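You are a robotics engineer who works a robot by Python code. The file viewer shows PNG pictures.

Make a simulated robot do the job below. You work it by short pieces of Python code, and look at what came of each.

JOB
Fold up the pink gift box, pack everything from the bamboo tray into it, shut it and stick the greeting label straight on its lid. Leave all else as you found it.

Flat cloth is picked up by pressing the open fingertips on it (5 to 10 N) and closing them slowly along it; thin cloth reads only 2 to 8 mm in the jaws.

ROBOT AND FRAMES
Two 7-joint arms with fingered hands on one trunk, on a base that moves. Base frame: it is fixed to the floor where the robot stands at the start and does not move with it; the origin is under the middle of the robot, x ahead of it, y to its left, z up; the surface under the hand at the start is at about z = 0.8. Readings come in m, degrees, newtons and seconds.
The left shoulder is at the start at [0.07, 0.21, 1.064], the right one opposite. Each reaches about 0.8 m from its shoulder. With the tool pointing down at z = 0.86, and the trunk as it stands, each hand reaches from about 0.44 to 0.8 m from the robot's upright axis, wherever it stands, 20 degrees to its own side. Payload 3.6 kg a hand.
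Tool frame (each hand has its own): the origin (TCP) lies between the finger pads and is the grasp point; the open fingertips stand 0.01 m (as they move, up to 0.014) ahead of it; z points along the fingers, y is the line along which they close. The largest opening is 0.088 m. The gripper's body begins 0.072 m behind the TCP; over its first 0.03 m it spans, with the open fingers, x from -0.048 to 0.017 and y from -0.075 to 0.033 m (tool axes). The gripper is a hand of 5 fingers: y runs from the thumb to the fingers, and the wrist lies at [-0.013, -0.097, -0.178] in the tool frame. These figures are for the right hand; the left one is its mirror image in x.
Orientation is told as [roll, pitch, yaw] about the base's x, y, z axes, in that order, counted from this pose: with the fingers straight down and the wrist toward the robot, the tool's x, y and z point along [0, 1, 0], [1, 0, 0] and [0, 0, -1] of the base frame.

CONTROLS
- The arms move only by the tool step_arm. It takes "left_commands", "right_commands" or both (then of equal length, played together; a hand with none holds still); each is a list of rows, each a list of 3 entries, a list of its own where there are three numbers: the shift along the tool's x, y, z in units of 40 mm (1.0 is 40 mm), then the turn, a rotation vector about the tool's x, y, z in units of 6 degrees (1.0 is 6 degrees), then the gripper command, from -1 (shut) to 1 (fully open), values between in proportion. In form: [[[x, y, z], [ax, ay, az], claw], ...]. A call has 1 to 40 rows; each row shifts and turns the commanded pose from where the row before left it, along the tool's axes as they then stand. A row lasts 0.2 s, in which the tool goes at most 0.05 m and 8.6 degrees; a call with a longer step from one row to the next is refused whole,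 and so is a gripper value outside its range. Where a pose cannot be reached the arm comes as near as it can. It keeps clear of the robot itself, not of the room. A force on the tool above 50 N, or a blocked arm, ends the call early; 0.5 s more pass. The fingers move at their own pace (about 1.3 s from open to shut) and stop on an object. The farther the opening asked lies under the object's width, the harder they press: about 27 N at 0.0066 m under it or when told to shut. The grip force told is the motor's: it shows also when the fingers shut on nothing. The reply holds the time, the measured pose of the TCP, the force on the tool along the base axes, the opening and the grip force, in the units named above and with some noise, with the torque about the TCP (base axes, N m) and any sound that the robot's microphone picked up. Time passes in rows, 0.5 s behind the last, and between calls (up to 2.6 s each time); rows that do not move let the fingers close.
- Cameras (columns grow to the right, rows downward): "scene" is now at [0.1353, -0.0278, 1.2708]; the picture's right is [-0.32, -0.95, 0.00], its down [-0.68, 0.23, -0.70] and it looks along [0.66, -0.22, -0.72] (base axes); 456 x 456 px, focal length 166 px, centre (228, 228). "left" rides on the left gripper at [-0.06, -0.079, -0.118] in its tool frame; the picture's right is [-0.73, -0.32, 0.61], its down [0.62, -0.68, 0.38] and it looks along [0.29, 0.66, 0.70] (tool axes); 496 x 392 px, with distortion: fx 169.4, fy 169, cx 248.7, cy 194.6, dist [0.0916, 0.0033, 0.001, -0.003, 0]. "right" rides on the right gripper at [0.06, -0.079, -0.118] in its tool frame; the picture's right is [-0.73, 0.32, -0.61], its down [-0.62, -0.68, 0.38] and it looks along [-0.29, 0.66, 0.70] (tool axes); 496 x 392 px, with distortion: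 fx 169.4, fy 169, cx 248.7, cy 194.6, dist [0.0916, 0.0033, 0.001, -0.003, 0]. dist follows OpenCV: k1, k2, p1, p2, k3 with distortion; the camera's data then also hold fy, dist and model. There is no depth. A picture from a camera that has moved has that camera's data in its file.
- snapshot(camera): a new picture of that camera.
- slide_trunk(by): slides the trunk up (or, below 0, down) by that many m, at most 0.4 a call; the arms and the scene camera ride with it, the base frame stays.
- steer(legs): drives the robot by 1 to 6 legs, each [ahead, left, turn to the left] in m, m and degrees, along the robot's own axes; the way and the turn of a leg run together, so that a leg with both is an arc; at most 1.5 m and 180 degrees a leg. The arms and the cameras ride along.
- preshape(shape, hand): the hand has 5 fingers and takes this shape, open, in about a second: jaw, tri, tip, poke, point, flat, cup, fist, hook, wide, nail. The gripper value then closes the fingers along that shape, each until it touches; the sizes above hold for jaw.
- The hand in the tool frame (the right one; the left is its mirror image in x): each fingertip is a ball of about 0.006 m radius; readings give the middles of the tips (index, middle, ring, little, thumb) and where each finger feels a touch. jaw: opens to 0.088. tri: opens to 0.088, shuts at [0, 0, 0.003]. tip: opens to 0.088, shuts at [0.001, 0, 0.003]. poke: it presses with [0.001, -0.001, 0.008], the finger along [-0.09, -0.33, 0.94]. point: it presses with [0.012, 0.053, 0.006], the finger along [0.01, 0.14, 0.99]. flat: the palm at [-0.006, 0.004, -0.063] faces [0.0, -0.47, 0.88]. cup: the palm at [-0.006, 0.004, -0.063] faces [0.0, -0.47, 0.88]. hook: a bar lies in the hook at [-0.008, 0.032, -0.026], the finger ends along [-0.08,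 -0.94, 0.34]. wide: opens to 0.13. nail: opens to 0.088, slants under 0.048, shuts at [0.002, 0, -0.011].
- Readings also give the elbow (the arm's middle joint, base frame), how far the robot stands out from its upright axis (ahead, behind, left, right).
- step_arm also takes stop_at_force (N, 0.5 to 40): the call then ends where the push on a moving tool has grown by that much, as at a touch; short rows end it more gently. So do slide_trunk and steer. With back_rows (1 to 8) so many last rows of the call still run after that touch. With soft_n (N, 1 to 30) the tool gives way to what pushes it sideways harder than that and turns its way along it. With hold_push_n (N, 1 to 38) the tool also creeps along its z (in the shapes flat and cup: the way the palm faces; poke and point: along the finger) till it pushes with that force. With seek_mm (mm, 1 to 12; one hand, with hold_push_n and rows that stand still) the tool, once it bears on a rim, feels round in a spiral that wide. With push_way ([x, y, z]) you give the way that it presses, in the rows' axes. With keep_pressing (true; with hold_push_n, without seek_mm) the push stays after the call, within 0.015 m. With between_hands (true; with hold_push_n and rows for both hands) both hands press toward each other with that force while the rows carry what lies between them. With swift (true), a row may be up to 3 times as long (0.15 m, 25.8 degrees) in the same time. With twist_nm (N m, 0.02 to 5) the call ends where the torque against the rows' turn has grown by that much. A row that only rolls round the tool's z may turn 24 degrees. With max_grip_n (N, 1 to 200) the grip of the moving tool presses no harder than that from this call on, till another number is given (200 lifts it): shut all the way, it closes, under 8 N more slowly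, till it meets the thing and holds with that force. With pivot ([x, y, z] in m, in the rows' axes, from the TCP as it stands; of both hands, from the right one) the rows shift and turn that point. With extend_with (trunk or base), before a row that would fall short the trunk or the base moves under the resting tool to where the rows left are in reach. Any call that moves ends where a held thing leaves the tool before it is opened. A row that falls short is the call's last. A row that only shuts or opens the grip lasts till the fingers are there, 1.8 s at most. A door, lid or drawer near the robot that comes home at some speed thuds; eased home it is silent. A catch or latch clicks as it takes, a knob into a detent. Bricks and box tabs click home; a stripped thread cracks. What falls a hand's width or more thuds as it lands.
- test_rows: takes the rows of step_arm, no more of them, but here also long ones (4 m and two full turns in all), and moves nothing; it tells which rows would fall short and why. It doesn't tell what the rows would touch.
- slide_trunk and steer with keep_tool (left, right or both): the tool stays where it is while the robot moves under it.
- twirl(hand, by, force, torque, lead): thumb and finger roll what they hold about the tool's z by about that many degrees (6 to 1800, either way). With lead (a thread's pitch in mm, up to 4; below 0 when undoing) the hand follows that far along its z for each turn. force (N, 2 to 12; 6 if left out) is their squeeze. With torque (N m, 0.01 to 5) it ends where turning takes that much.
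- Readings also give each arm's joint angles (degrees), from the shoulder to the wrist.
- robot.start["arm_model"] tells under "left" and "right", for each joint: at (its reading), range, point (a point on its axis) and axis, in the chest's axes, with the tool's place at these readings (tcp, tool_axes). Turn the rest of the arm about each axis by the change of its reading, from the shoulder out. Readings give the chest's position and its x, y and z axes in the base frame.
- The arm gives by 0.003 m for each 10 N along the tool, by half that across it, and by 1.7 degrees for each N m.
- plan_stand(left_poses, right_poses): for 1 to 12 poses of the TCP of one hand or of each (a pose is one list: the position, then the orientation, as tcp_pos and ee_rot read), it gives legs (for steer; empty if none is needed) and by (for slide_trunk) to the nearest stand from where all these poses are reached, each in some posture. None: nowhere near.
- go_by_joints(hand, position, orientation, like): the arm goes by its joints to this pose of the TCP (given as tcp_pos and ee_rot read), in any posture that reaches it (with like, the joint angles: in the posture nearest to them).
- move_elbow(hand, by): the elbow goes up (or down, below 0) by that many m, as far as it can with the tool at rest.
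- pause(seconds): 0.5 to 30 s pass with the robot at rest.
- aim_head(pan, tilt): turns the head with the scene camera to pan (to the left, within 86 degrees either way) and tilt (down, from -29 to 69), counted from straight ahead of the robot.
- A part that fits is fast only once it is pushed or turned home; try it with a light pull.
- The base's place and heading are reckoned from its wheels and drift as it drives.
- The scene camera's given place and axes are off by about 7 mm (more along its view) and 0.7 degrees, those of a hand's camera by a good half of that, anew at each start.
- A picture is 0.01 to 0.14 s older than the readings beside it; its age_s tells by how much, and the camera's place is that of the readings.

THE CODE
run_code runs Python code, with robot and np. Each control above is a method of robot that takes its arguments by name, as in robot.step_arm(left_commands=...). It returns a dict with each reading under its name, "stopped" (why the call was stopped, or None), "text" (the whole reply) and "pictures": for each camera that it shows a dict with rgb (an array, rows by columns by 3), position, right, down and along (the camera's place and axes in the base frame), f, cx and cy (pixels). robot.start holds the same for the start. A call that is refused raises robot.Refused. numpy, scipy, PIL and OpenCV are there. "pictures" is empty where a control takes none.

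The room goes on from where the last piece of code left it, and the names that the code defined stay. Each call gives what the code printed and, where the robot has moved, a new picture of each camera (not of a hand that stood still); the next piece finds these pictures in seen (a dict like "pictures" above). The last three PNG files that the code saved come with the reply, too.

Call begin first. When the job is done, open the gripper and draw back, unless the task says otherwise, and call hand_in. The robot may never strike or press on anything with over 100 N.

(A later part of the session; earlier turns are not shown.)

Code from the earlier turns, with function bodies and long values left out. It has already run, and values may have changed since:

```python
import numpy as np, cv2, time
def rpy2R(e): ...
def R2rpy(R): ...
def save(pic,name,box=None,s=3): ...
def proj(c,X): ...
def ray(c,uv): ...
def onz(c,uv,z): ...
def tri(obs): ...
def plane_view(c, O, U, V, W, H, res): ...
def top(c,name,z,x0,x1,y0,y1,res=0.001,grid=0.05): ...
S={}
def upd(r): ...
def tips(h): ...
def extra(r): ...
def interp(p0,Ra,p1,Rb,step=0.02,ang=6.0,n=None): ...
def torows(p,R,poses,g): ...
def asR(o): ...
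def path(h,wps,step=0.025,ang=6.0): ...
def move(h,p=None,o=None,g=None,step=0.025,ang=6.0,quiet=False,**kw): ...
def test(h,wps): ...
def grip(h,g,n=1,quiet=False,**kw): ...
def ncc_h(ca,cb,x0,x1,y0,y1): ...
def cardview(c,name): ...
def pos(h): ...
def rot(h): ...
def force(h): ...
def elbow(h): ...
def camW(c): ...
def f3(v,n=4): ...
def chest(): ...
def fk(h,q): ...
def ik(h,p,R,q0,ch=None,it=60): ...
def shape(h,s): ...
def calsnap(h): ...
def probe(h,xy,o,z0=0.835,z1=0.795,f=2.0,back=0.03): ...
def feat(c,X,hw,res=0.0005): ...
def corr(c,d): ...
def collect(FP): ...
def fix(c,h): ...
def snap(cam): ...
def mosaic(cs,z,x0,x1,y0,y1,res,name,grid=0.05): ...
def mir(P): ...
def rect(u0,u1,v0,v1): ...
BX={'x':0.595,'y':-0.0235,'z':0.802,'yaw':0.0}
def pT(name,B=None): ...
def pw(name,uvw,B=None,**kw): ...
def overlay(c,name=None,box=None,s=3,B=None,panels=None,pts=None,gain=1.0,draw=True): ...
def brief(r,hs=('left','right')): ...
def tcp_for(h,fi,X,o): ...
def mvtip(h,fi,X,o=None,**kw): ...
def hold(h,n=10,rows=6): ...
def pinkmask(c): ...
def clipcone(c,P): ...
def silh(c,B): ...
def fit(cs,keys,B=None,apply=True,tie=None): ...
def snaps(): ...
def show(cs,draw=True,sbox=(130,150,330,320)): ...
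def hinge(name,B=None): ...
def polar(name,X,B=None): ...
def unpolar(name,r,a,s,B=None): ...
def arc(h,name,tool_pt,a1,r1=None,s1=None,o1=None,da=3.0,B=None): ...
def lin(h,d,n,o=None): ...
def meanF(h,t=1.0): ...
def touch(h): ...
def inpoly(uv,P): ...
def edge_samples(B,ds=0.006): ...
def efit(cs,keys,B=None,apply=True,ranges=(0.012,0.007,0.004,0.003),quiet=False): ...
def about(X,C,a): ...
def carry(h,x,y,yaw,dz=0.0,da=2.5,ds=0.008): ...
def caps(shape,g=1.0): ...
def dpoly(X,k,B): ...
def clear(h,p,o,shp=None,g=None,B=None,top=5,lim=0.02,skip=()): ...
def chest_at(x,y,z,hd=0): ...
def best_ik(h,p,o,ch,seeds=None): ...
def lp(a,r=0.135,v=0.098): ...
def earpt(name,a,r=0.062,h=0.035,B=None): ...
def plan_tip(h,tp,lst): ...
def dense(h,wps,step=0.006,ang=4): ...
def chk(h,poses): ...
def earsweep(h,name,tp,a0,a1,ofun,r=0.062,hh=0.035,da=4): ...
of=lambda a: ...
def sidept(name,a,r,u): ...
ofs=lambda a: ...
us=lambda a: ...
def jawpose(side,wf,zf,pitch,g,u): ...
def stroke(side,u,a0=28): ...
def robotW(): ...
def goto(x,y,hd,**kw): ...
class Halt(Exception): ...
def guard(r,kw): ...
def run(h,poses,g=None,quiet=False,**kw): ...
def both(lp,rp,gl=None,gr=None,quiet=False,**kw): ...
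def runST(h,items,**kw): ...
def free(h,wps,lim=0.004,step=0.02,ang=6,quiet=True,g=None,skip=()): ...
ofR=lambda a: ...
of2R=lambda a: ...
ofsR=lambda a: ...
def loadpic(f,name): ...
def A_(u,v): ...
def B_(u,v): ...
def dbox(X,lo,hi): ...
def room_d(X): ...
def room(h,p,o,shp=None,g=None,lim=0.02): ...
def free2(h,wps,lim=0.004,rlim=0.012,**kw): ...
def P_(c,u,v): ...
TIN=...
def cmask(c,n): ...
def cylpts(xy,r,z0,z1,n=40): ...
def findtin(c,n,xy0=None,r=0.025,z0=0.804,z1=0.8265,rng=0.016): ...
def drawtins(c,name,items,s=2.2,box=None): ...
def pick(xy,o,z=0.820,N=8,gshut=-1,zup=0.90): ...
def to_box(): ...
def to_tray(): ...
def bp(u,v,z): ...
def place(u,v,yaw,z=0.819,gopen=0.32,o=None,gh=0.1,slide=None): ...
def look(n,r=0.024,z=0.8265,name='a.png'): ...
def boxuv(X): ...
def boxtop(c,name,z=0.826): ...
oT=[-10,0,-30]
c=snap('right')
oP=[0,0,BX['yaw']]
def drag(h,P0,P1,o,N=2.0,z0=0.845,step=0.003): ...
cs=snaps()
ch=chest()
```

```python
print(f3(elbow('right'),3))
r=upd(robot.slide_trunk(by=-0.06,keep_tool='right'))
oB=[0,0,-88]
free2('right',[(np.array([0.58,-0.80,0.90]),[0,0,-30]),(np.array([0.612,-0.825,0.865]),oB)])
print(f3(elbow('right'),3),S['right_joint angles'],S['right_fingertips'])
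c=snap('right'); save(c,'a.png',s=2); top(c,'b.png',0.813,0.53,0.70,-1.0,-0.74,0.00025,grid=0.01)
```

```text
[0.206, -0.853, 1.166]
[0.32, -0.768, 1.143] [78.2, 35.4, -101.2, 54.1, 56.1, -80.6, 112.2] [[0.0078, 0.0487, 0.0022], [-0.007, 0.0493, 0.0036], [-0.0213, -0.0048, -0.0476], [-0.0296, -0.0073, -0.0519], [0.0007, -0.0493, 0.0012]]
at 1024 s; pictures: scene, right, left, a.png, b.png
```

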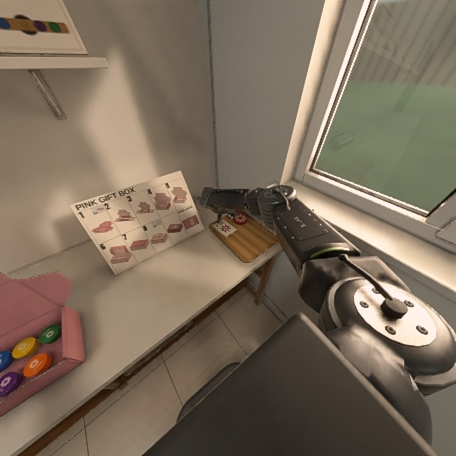

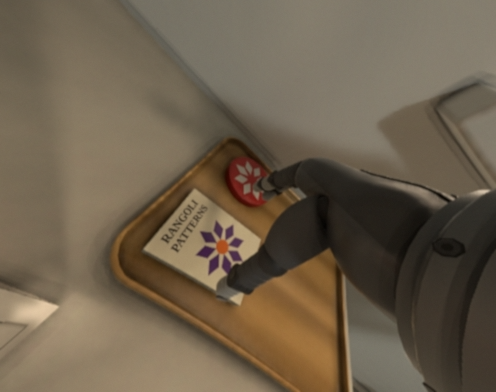

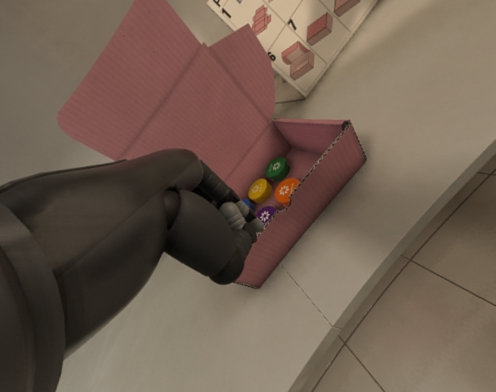

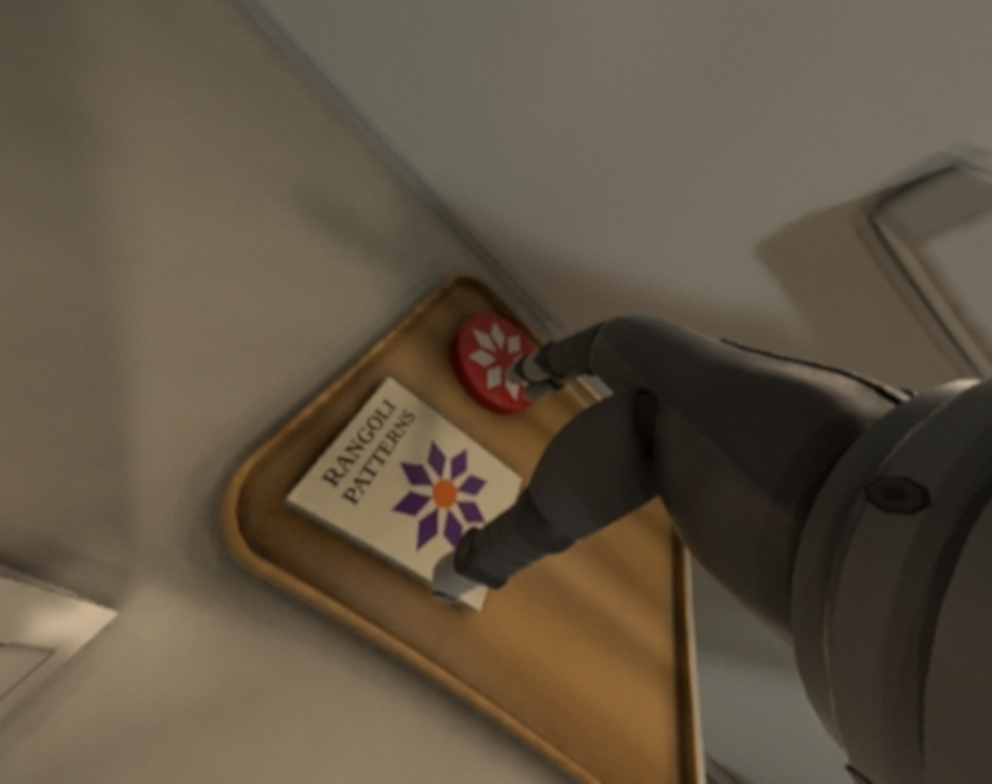

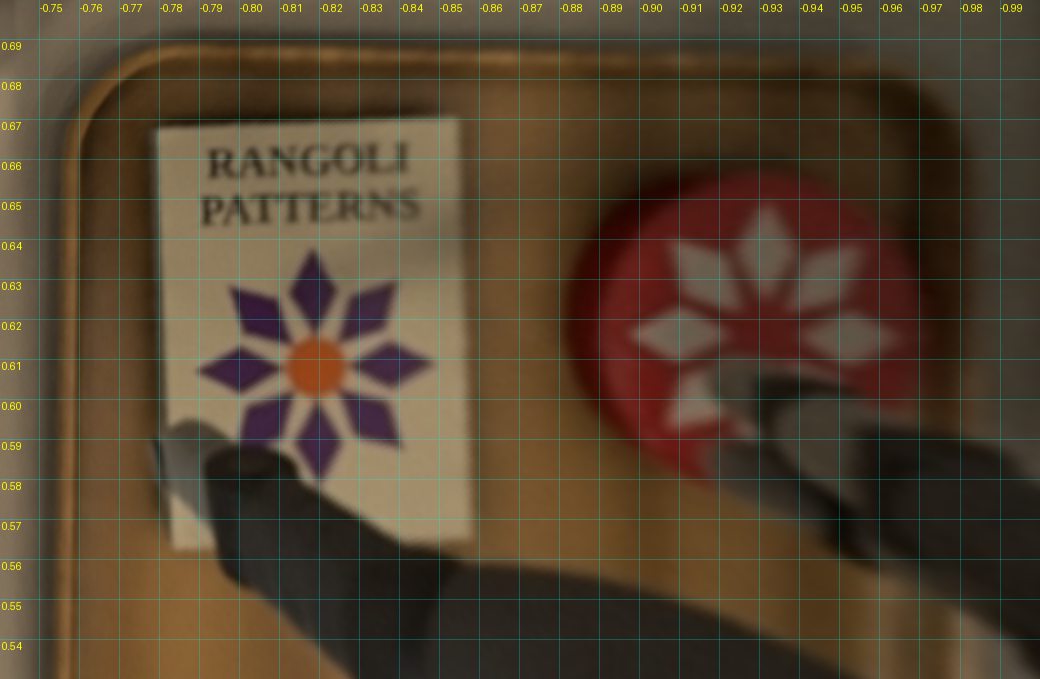

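```python
chk('right',path('right',[(np.array([0.6165,-0.8200,0.865]),oB),(np.array([0.6165,-0.8200,0.81]),oB)],0.01))
move('right',np.array([0.6165,-0.8200,0.835]),oB,step=0.006)
c=snap('right'); top(c,'a.png',0.813,0.53,0.70,-0.93,-0.74,0.00025,grid=0.01)
r=move('right',np.array([0.6165,-0.8200,0.809]),oB,step=0.002,stop_at_force=2)
print(f3(tips('right')[[0,1,4]]))
c=snap('right'); save(c,'b.png',s=2.2)
```

```text
every row is in reach
R p [0.6151, -0.8203, 0.836] r [-0.2, -0.2, -88.0] F [-0.0, 0.4, 0.1] gap 0.0829 q [79, 30, -110, 47, 63, -75, 113] el [0.33, -0.74, 1.14]
R p [0.618, -0.8192, 0.8131] r [0.0, 0.0, -87.9] F [0.1, -0.2, 0.3] gap 0.0829 q [76, 28, -109, 42, 62, -73, 112] el [0.33, -0.74, 1.12]
   >> ["stopped in row 14 (right hand): the force on the tool changed by as much as was asked; the commanded pose now lies on the row's line, as far along as the tool got"]
[[0.6276, -0.8676, 0.8109], [0.612, -0.8696, 0.8103], [0.6169, -0.7699, 0.8119]]
at 1029 s; pictures: scene, right, a.png, b.png
```

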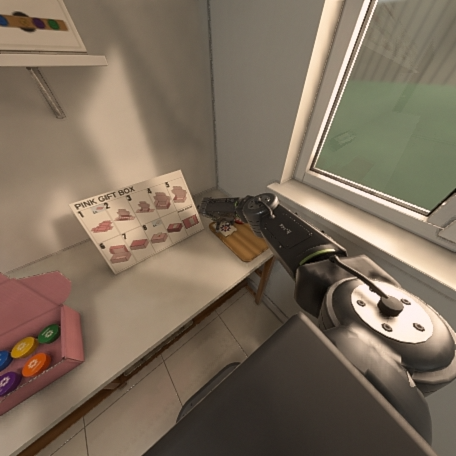

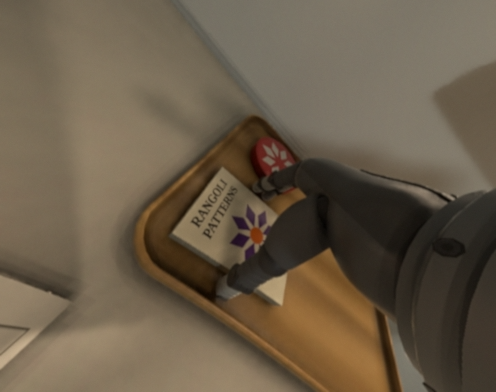

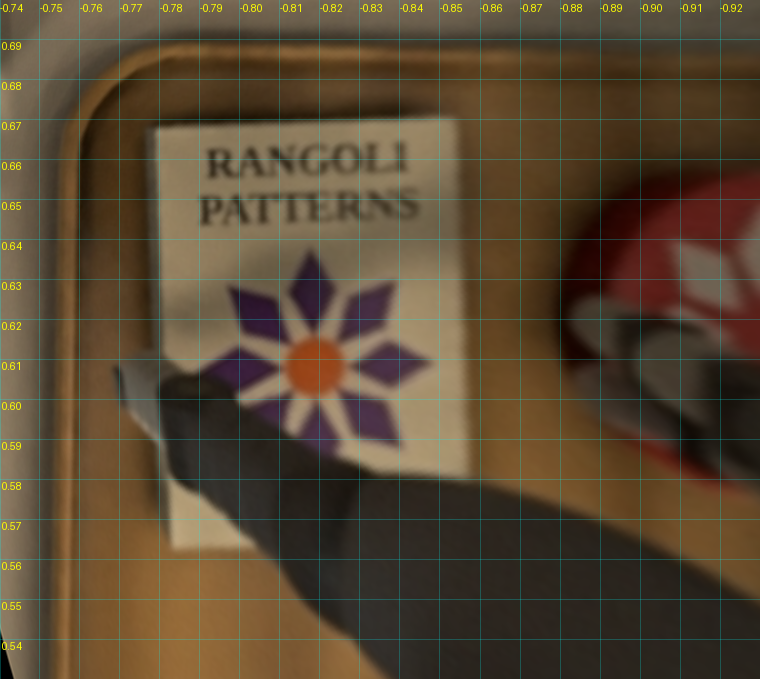

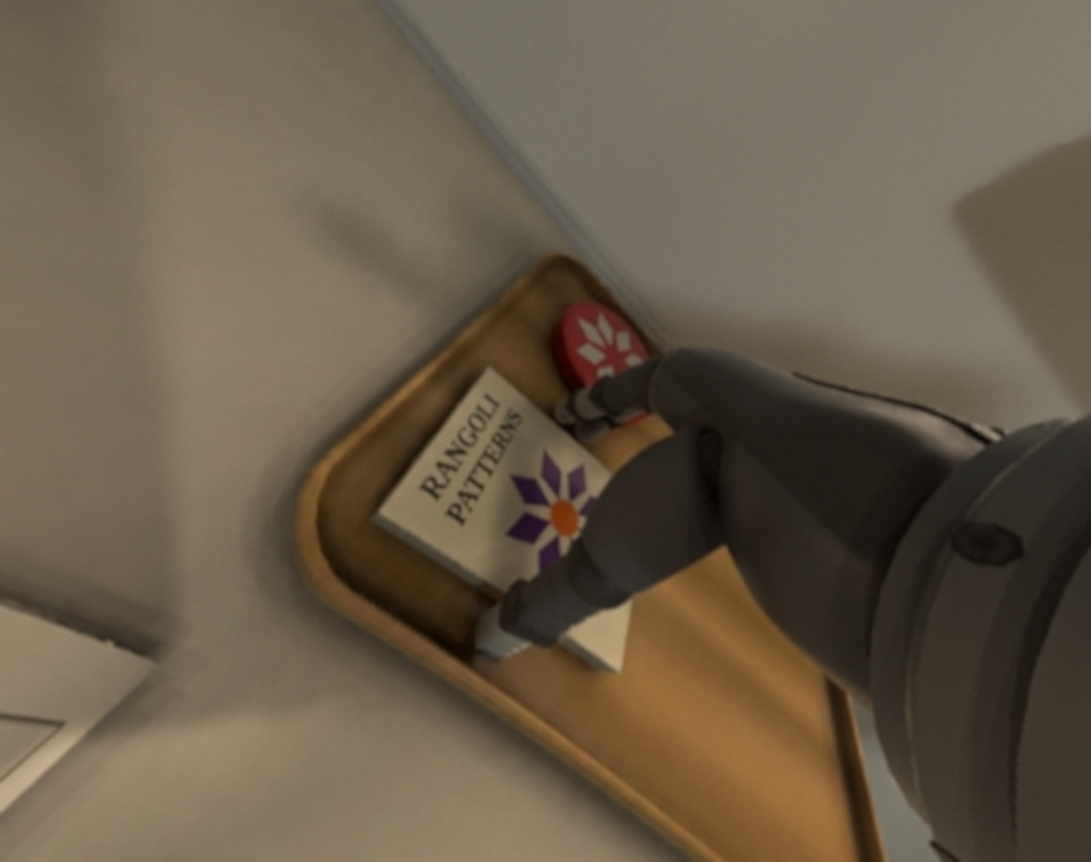

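```python
move('right',pos('right')+[-0.0015,0,-0.0005],[0,-1.0,-88],quiet=True)
r=grip('right',-1,6,max_grip_n=7,hold_push_n=2); print(f3(tips('right')[[0,1,4]]),S['right_grip_force'])
r=move('right',pos('right')+[0,0,0.016],None,step=0.003)
r=upd(robot.pause(seconds=1)); print(S['right_finger_gap'],touch('right'),f3(meanF('right'),2))
c=snap('right'); save(c,'b.png',s=2.2)
```

```text
R p [0.6159, -0.8198, 0.8139] r [0.1, -0.5, -88.4] F [0.6, -0.5, 2.5] gap 0.0748 q [76, 28, -110, 42, 62, -73, 113] el [0.33, -0.73, 1.12]
   >> ['left_mean force: [-0.17, -0.02, -0.01]', 'right_mean force: [0.23, 0.04, 2.23]', 'right_touch: [[0.007, 0.0369, 0.0015], [-0.0084, 0.039, 0.0051], -, -, [0.0, -0.0384, 0.0019]]']
[[0.6235, -0.8602, 0.8105], [0.6095, -0.8614, 0.8113], [0.615, -0.7775, 0.8104]] 6.7
R p [0.6168, -0.8197, 0.8282] r [0.2, -0.5, -88.4] F [0.3, 0.1, 0.0] gap 0.0748 q [77, 30, -109, 46, 61, -75, 113] el [0.33, -0.74, 1.13]
   >> ['right_touch: [[0.0073, 0.0372, 0.0016], [-0.0064, 0.0364, 0.0029], -, -, [-0.0004, -0.0387, 0.0004]]']
0.0739 ['right_touch: [[0.0074, 0.0369, 0.0019], [-0.0066, 0.0373, 0.0025], -, -, [0.0003, -0.038, 0.0005]]'] [0.04, -0.23, -0.46]
at 1035 s; pictures: scene, right, b.png
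```

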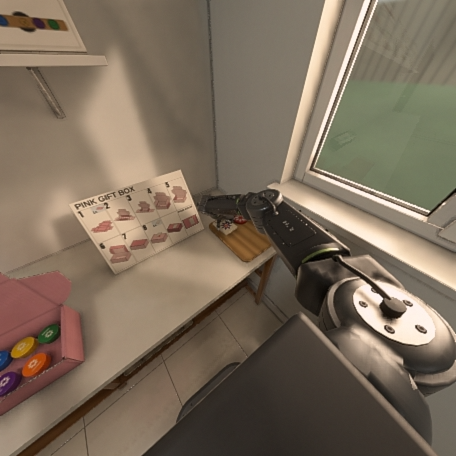

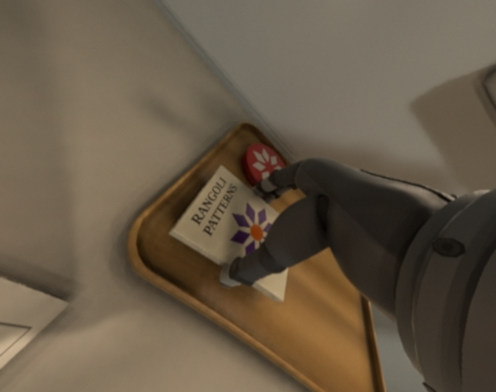

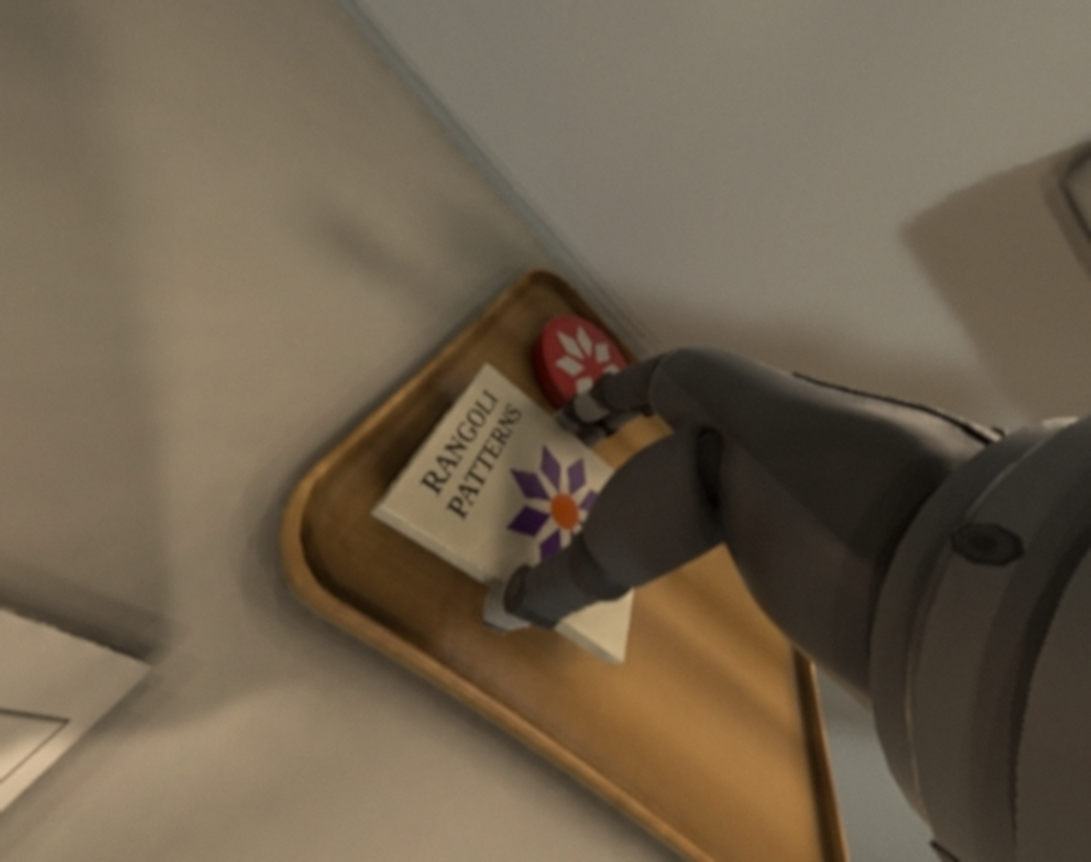

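```python
free2('right',[(np.array([0.612,-0.815,0.85]),oB),(np.array([0.58,-0.78,0.855]),[0,0,-50]),(np.array([0.53,-0.71,0.855]),[0,0,0])],step=0.012,ang=4)
print(S['right_finger_gap'],touch('right'),f3(elbow('right'),3),S['right_joint angles'])
assert S['right_finger_gap']>0.07
r=upd(robot.slide_trunk(by=0.04,keep_tool='right'))
goto(-0.02,0.02,-4.9); upd(robot.aim_head(pan=-8,tilt=50))
print(S['right_finger_gap'],touch('right'),f3(pos('right')))
cs=snaps(); efit(cs,['x','y','yaw']); show([cs[0],cs[2]])
```

```text
0.0736 ['right_touch: [[0.007, 0.0372, 0.0021], [-0.0079, 0.0365, 0.0031], -, -, [0.0005, -0.0379, 0.0007]]'] [0.224, -0.862, 1.19] [92.6, 60.4, -124.6, 104.1, 40.8, -36.2, 69.8]
robot [-0.024, 0.033, -5.0] None chest [-0.019, 0.036, 1.24]
0.0718 ['right_touch: [[0.0071, 0.0366, 0.0018], [-0.007, 0.0362, 0.0027], -, -, [0.0008, -0.0387, 0.0009]]'] [0.4878, -0.2969, 0.8544]
efit x=0.5391 y=-0.0445 yaw=-2.8(0.1) n 754 med 0.63
at 1046 s; pictures: scene, right, left, s.png, r.png
```

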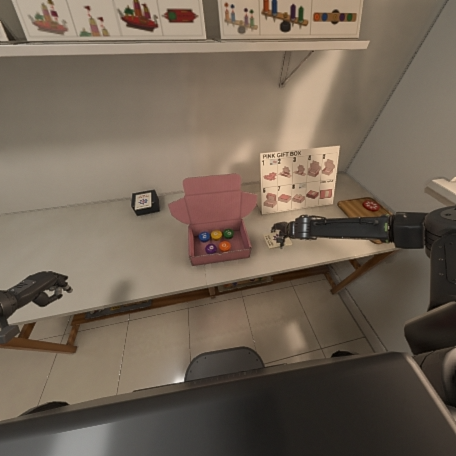

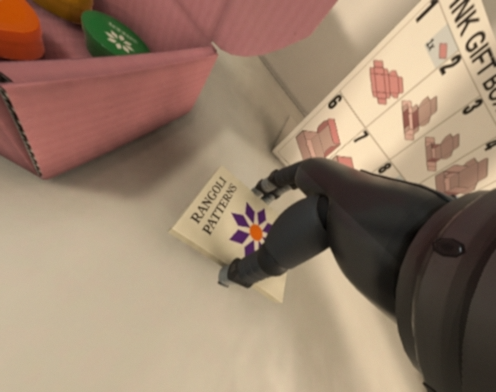

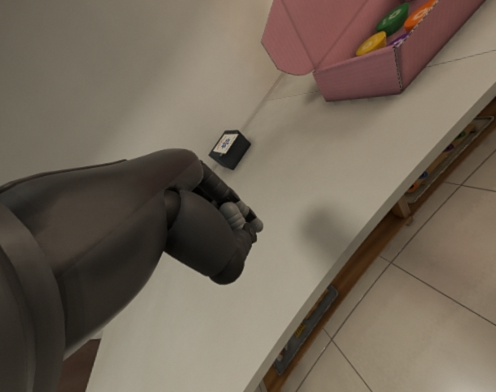

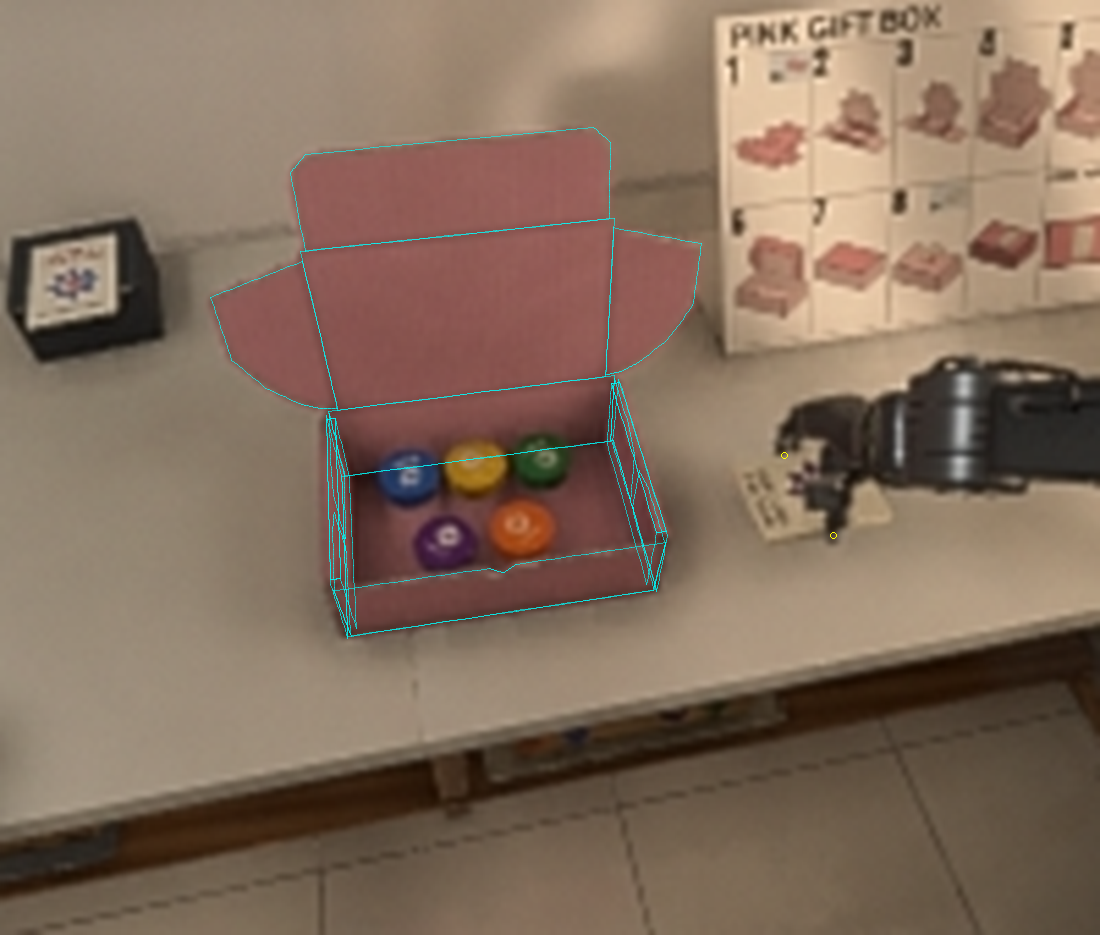

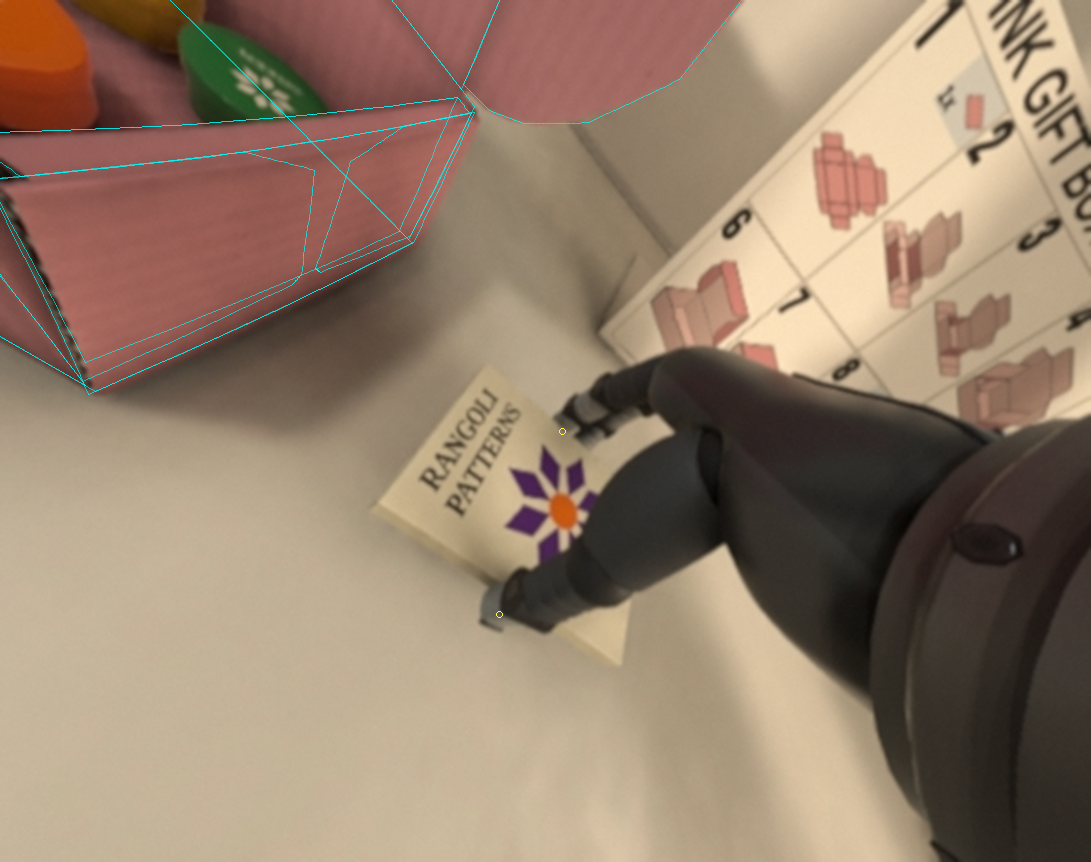

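```python
oP=[0,0,BX['yaw']]
free2('right',[(np.array([0.50,-0.28,0.905]),oP),(bp(0.002,-0.10,0.908),oP),(bp(0.008,0.003,0.905),oP),(bp(0.010,0.003,0.848),oP)],g=None,step=0.014)
print(S['right_finger_gap'])
r=move('right',bp(0.010,0.003,0.830),oP,step=0.002,stop_at_force=1.5)
r=grip('right',0.95,4)
move('right',pos('right')+[-0.002,0,0.02],None,step=0.005,quiet=True)
move('right',bp(-0.003,0.0,0.93),None,step=0.015,quiet=True)
move('right',bp(0.0,-0.06,0.935),None,step=0.02,quiet=True)
cs=snaps(); efit(cs,['x','y','yaw']); boxtop(cs[2],'b.png',z=0.835)
```

```text
0.0742
R p [0.5501, -0.0405, 0.837] r [0.0, 0.3, -2.8] F [1.1, -0.2, -0.2] gap 0.0739 q [78, 17, -114, 81, 38, -54, 92] el [0.32, -0.27, 1.16]
   >> ['right_touch: [[0.0065, 0.0372, 0.0026], [-0.0079, 0.0369, 0.0041], -, -, [0.0006, -0.0379, 0.0]]', "stopped in row 9 (right hand): the force on the tool changed by as much as was asked; the commanded pose now lies on the row's line, as far along as the tool got"]
R p [0.55, -0.0405, 0.8372] r [0.1, 0.3, -2.8] F [0.3, 0.4, 0.2] gap 0.0803 q [78, 17, -114, 81, 38, -54, 92] el [0.32, -0.27, 1.16]
   >> ['left_mean force: [-0.01, -0.07, 0.06]', 'right_mean force: [-0.01, -0.01, 0.0]']
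efit x=0.5384 y=-0.0438 yaw=-3.3(0.1) n 723 med 0.62
at 1064 s; pictures: scene, right, b.png
```

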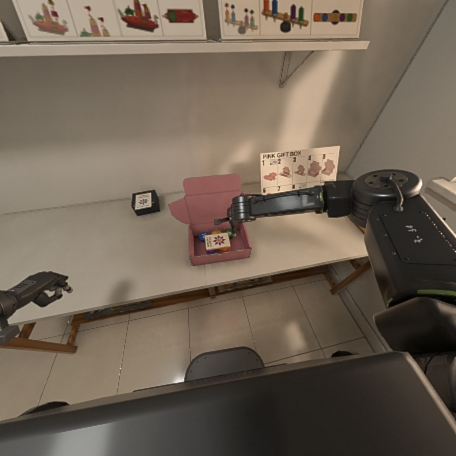

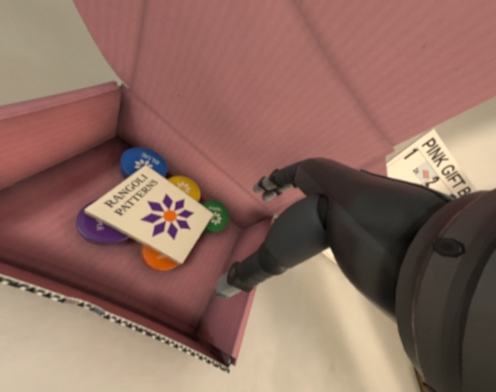

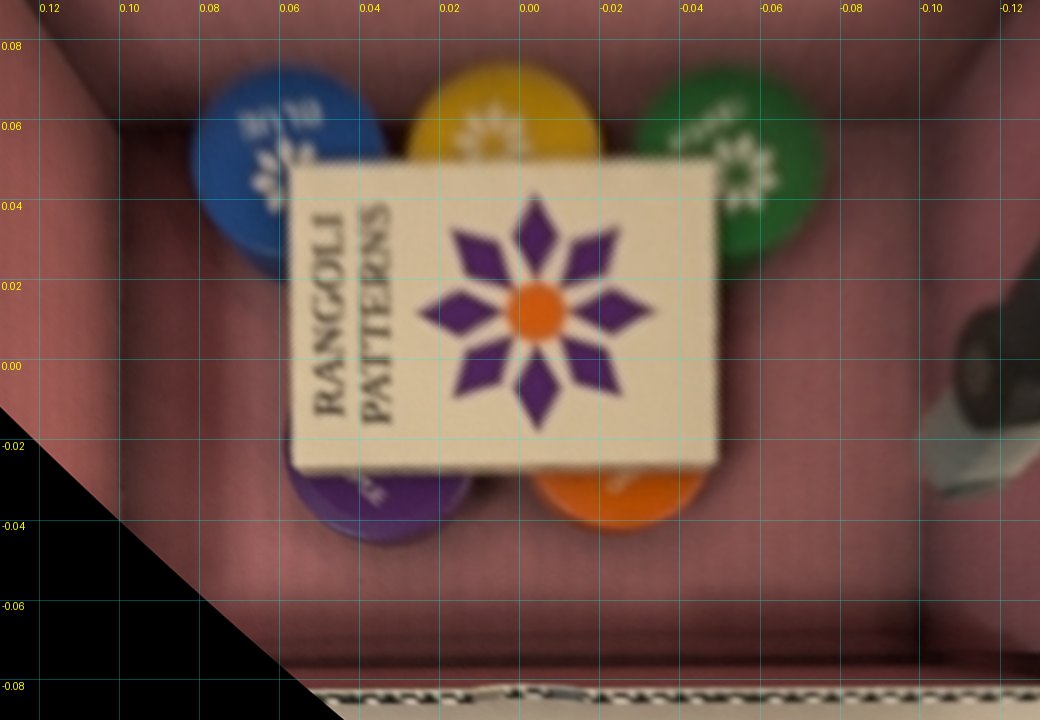

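```python
r=upd(robot.move_elbow(hand='right',by=-0.08)); print(f3(elbow('right'),3),S['right_joint angles'])
x0,y0,_=robotW()
free2('right',[(np.array([0.50,y0-0.26,0.93]),[0,0,5])]); grip('right',1.0,2,quiet=True)
print(f3(elbow('right'),3),S['stands out'])
goto(0.02,-0.375,-4.9); upd(robot.aim_head(pan=-35,tilt=45))
r=upd(robot.slide_trunk(by=-0.07,keep_tool='right'))
TIN['red']=[0.616,-0.930]; oD=[-5,0,-26]
for z in (0.813,0.845): print(room('right',np.array([*TIN['red'],z]),oD,lim=0.06))
free2('right',[(np.array([0.59,-0.82,0.87]),[-3,0,-20]),(np.array([*TIN['red'],0.845]),oD)],rlim=0.015)
print(f3(elbow('right'),3),S['right_joint angles'],S['right_fingertips'],f3(pos('left')))
c=look('red',r=0.04,z=0.8135)
```

```text
[0.272, -0.35, 1.146] [69.6, 34.8, -86.0, 99.7, 37.7, -70.4, 70.8]
[0.185, -0.438, 1.165] [0.605, 0.267, 0.503, 0.521]
robot [0.024, -0.364, -4.9] None chest [0.024, -0.365, 1.239]
[(27, 'wrist', 'sill'), (48, 'f3_0', 'wallR')]
[(27, 'wrist', 'sill'), (48, 'f3_0', 'wallR')]
[0.251, -0.822, 1.097] [68.3, 52.4, -79.7, 50.7, 62.0, -44.0, 29.3] [[0.0064, 0.0485, 0.0016], [-0.0074, 0.0499, 0.0031], [-0.021, -0.0049, -0.047], [-0.0299, -0.006, -0.0518], [0.0006, -0.05, 0.0008]] [0.4099, -0.0032, 0.9087]
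at 1079 s; pictures: scene, right, left, a.png
```

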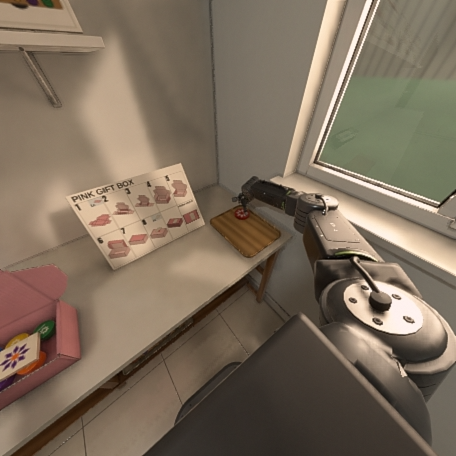

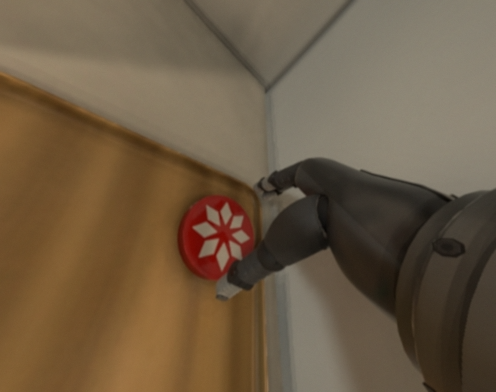

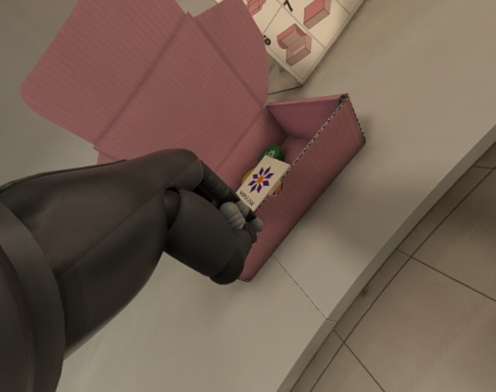

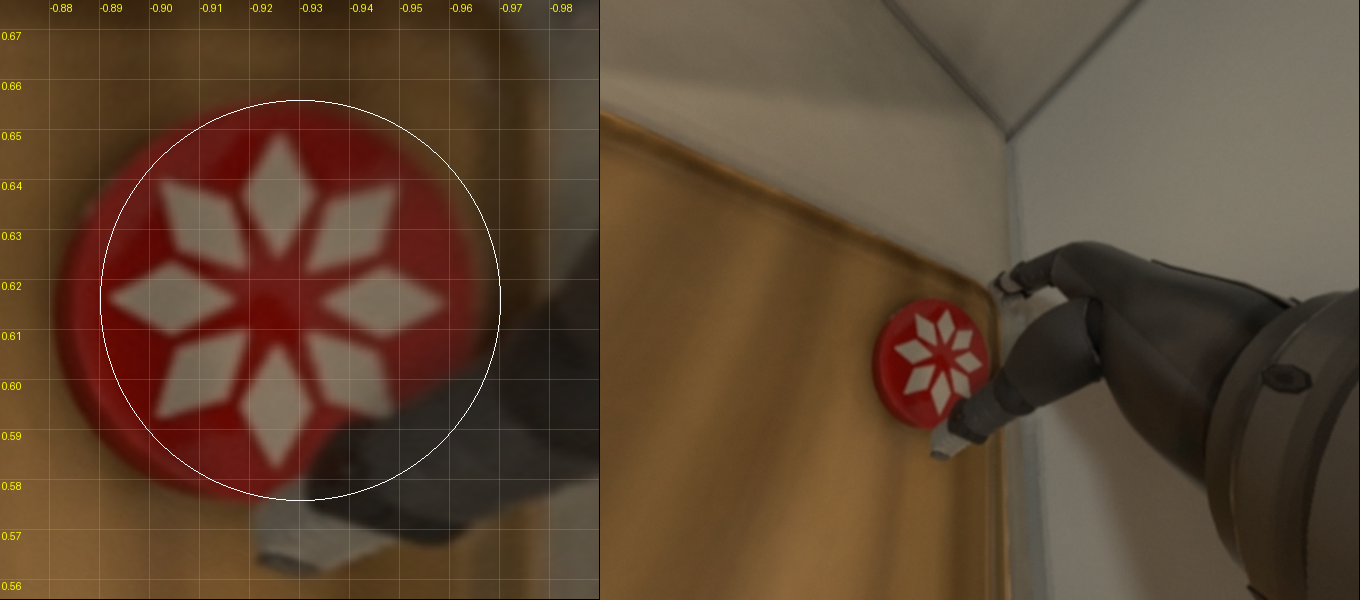

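```python
P=np.array([0.6158,-0.9256,0])
move('right',P+[0,0,0.826],oD,step=0.005,quiet=True)
move('right',P+[0,0,0.824],oD,step=0.005)
r=move('right',P+[0,0,0.809],oD,step=0.0015,stop_at_force=1.8)
print(f3(tips('right')[[0,1,4]]))
c=look('red',r=0.04,z=0.8135)
```

```text
R p [0.6158, -0.9265, 0.8255] r [-5.1, -0.4, -26.1] F [-0.2, 0.0, -0.8] gap 0.0865 q [66, 52, -80, 50, 60, -42, 31] el [0.26, -0.82, 1.09]
R p [0.6153, -0.9252, 0.813] r [-4.9, 0.2, -26.0] F [-0.7, -0.3, -0.5] gap 0.0865 q [65, 50, -80, 48, 61, -41, 30] el [0.26, -0.82, 1.08]
   >> ["stopped in row 11 (right hand): the force on the tool changed by as much as was asked; the commanded pose now lies on the row's line, as far along as the tool got"]
[[0.6616, -0.9408, 0.8107], [0.6566, -0.9542, 0.8108], [0.5706, -0.9028, 0.8123]]
at 1083 s; pictures: scene, right, a.png
```

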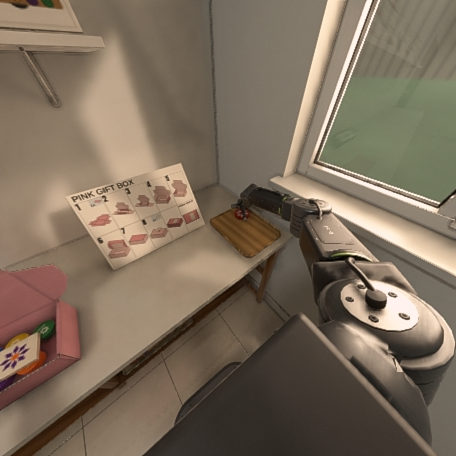

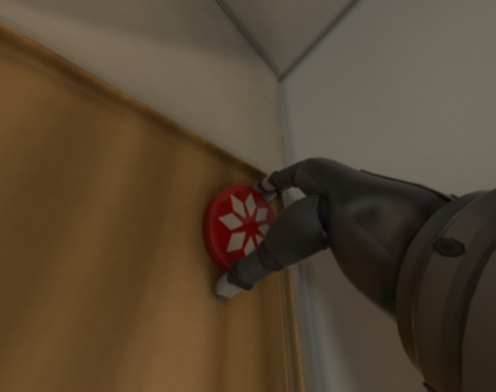

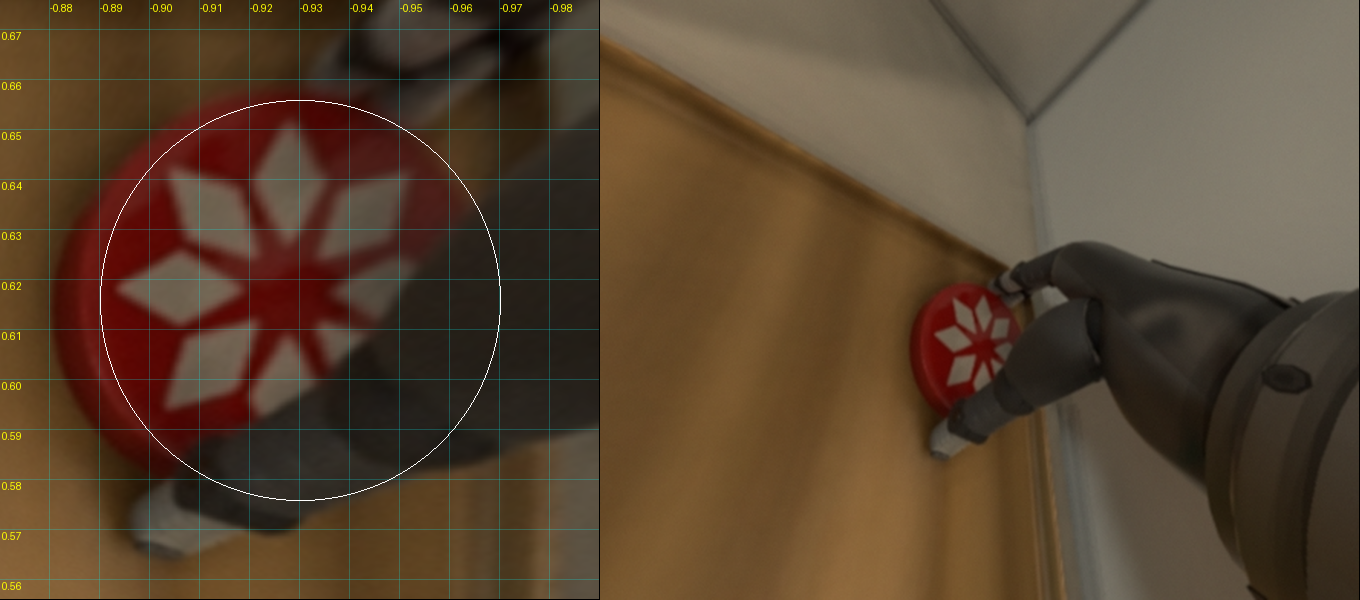

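```python
move('right',pos('right')+[0,0,-0.0005],[-5,-1.0,-26],quiet=True)
r=grip('right',-1,6,max_grip_n=7,hold_push_n=2); print(f3(tips('right')[[0,1,4]]),S['right_grip_force'])
r=move('right',pos('right')+[-0.002,0.002,0.016],None,step=0.003)
r=upd(robot.pause(seconds=1)); print(S['right_finger_gap'],touch('right'),f3(meanF('right'),2))
c=snap('right'); save(c,'b.png',s=2.2)
```

```text
R p [0.6148, -0.9245, 0.8126] r [-5.1, -0.8, -26.0] F [0.5, -0.7, 2.6] gap 0.0761 q [65, 51, -80, 50, 59, -40, 32] el [0.25, -0.82, 1.08]
   >> ['left_mean force: [0.14, 0.09, -0.03]', 'right_mean force: [0.16, -0.7, 2.68]', 'right_touch: [[0.0077, 0.0414, 0.004], [-0.0065, 0.038, 0.002], -, -, [0.0, -0.0393, -0.0019]]']
[[0.6562, -0.9358, 0.8084], [0.6482, -0.9509, 0.8114], [0.5744, -0.9054, 0.808]] 7.0
R p [0.6134, -0.924, 0.8292] r [-5.2, -0.7, -26.0] F [0.1, -0.5, -0.1] gap 0.0764 q [66, 53, -79, 53, 58, -42, 34] el [0.25, -0.82, 1.09]
   >> ['right_touch: [[0.0076, 0.0379, 0.0019], [-0.0065, 0.0378, 0.0023], -, -, [0.0001, -0.0403, -0.0053]]']
0.0761 ['right_touch: [[0.0078, 0.0378, 0.004], [-0.0069, 0.0384, 0.0026], -, -, [0.0003, -0.0403, -0.0037]]'] [0.06, -0.25, -0.27]
at 1090 s; pictures: scene, right, b.png
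```

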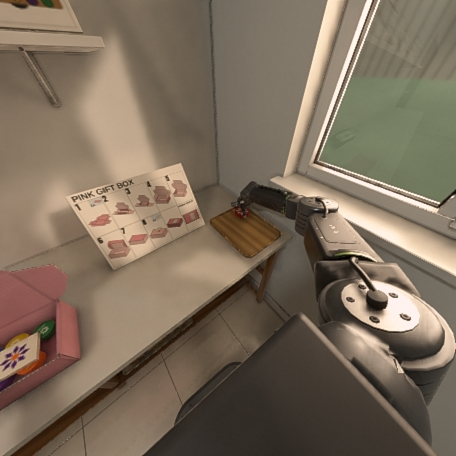

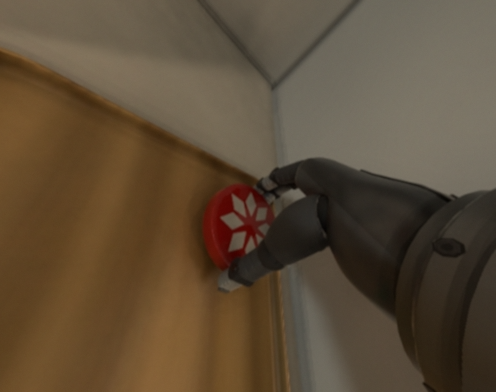

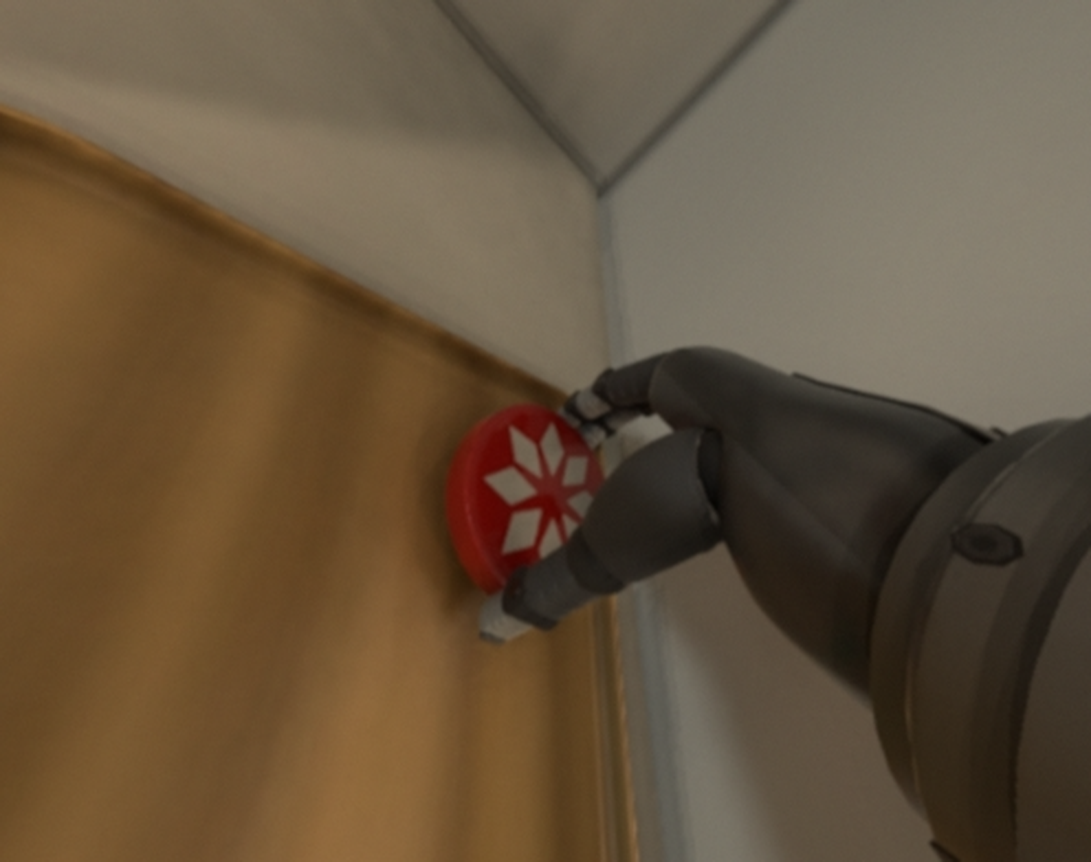

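```python
free2('right',[(np.array([0.60,-0.90,0.845]),oD),(np.array([0.56,-0.80,0.85]),[-5,0,-15]),(np.array([0.53,-0.70,0.85]),[-5,0,0])],step=0.012,ang=4)
print(S['right_finger_gap'],touch('right'),f3(elbow('right'),3),S['right_joint angles'])
assert S['right_finger_gap']>0.07
r=upd(robot.slide_trunk(by=0.07,keep_tool='right'))
c=snap('scene'); save(c,'a.png',box=(180,170,320,290),s=6)
goto(-0.02,0.02,-4.9); upd(robot.aim_head(pan=-8,tilt=50))
print(S['right_finger_gap'],touch('right'),f3(pos('right')))
cs=snaps(); efit(cs,['x','y','yaw']); show([cs[0],cs[2]])
```

```text
0.0753 ['right_touch: [[0.0071, 0.0383, 0.0029], [-0.0071, 0.0368, 0.0044], -, -, [0.0014, -0.0398, -0.0035]]'] [0.193, -0.857, 1.098] [61.4, 64.2, -81.3, 108.3, 39.4, -54.6, 52.6]
robot [-0.024, 0.024, -4.1] None chest [-0.022, 0.023, 1.237]
0.075 ['right_touch: [[0.0071, 0.0383, 0.0032], [-0.0062, 0.037, 0.0025], -, -, [0.0003, -0.0401, -0.0043]]'] [0.4867, -0.3053, 0.8487]
efit x=0.5357 y=-0.0471 yaw=-2.8(0.1) n 745 med 0.64
at 1100 s; pictures: scene, right, left, a.png, s.png, r.png
```

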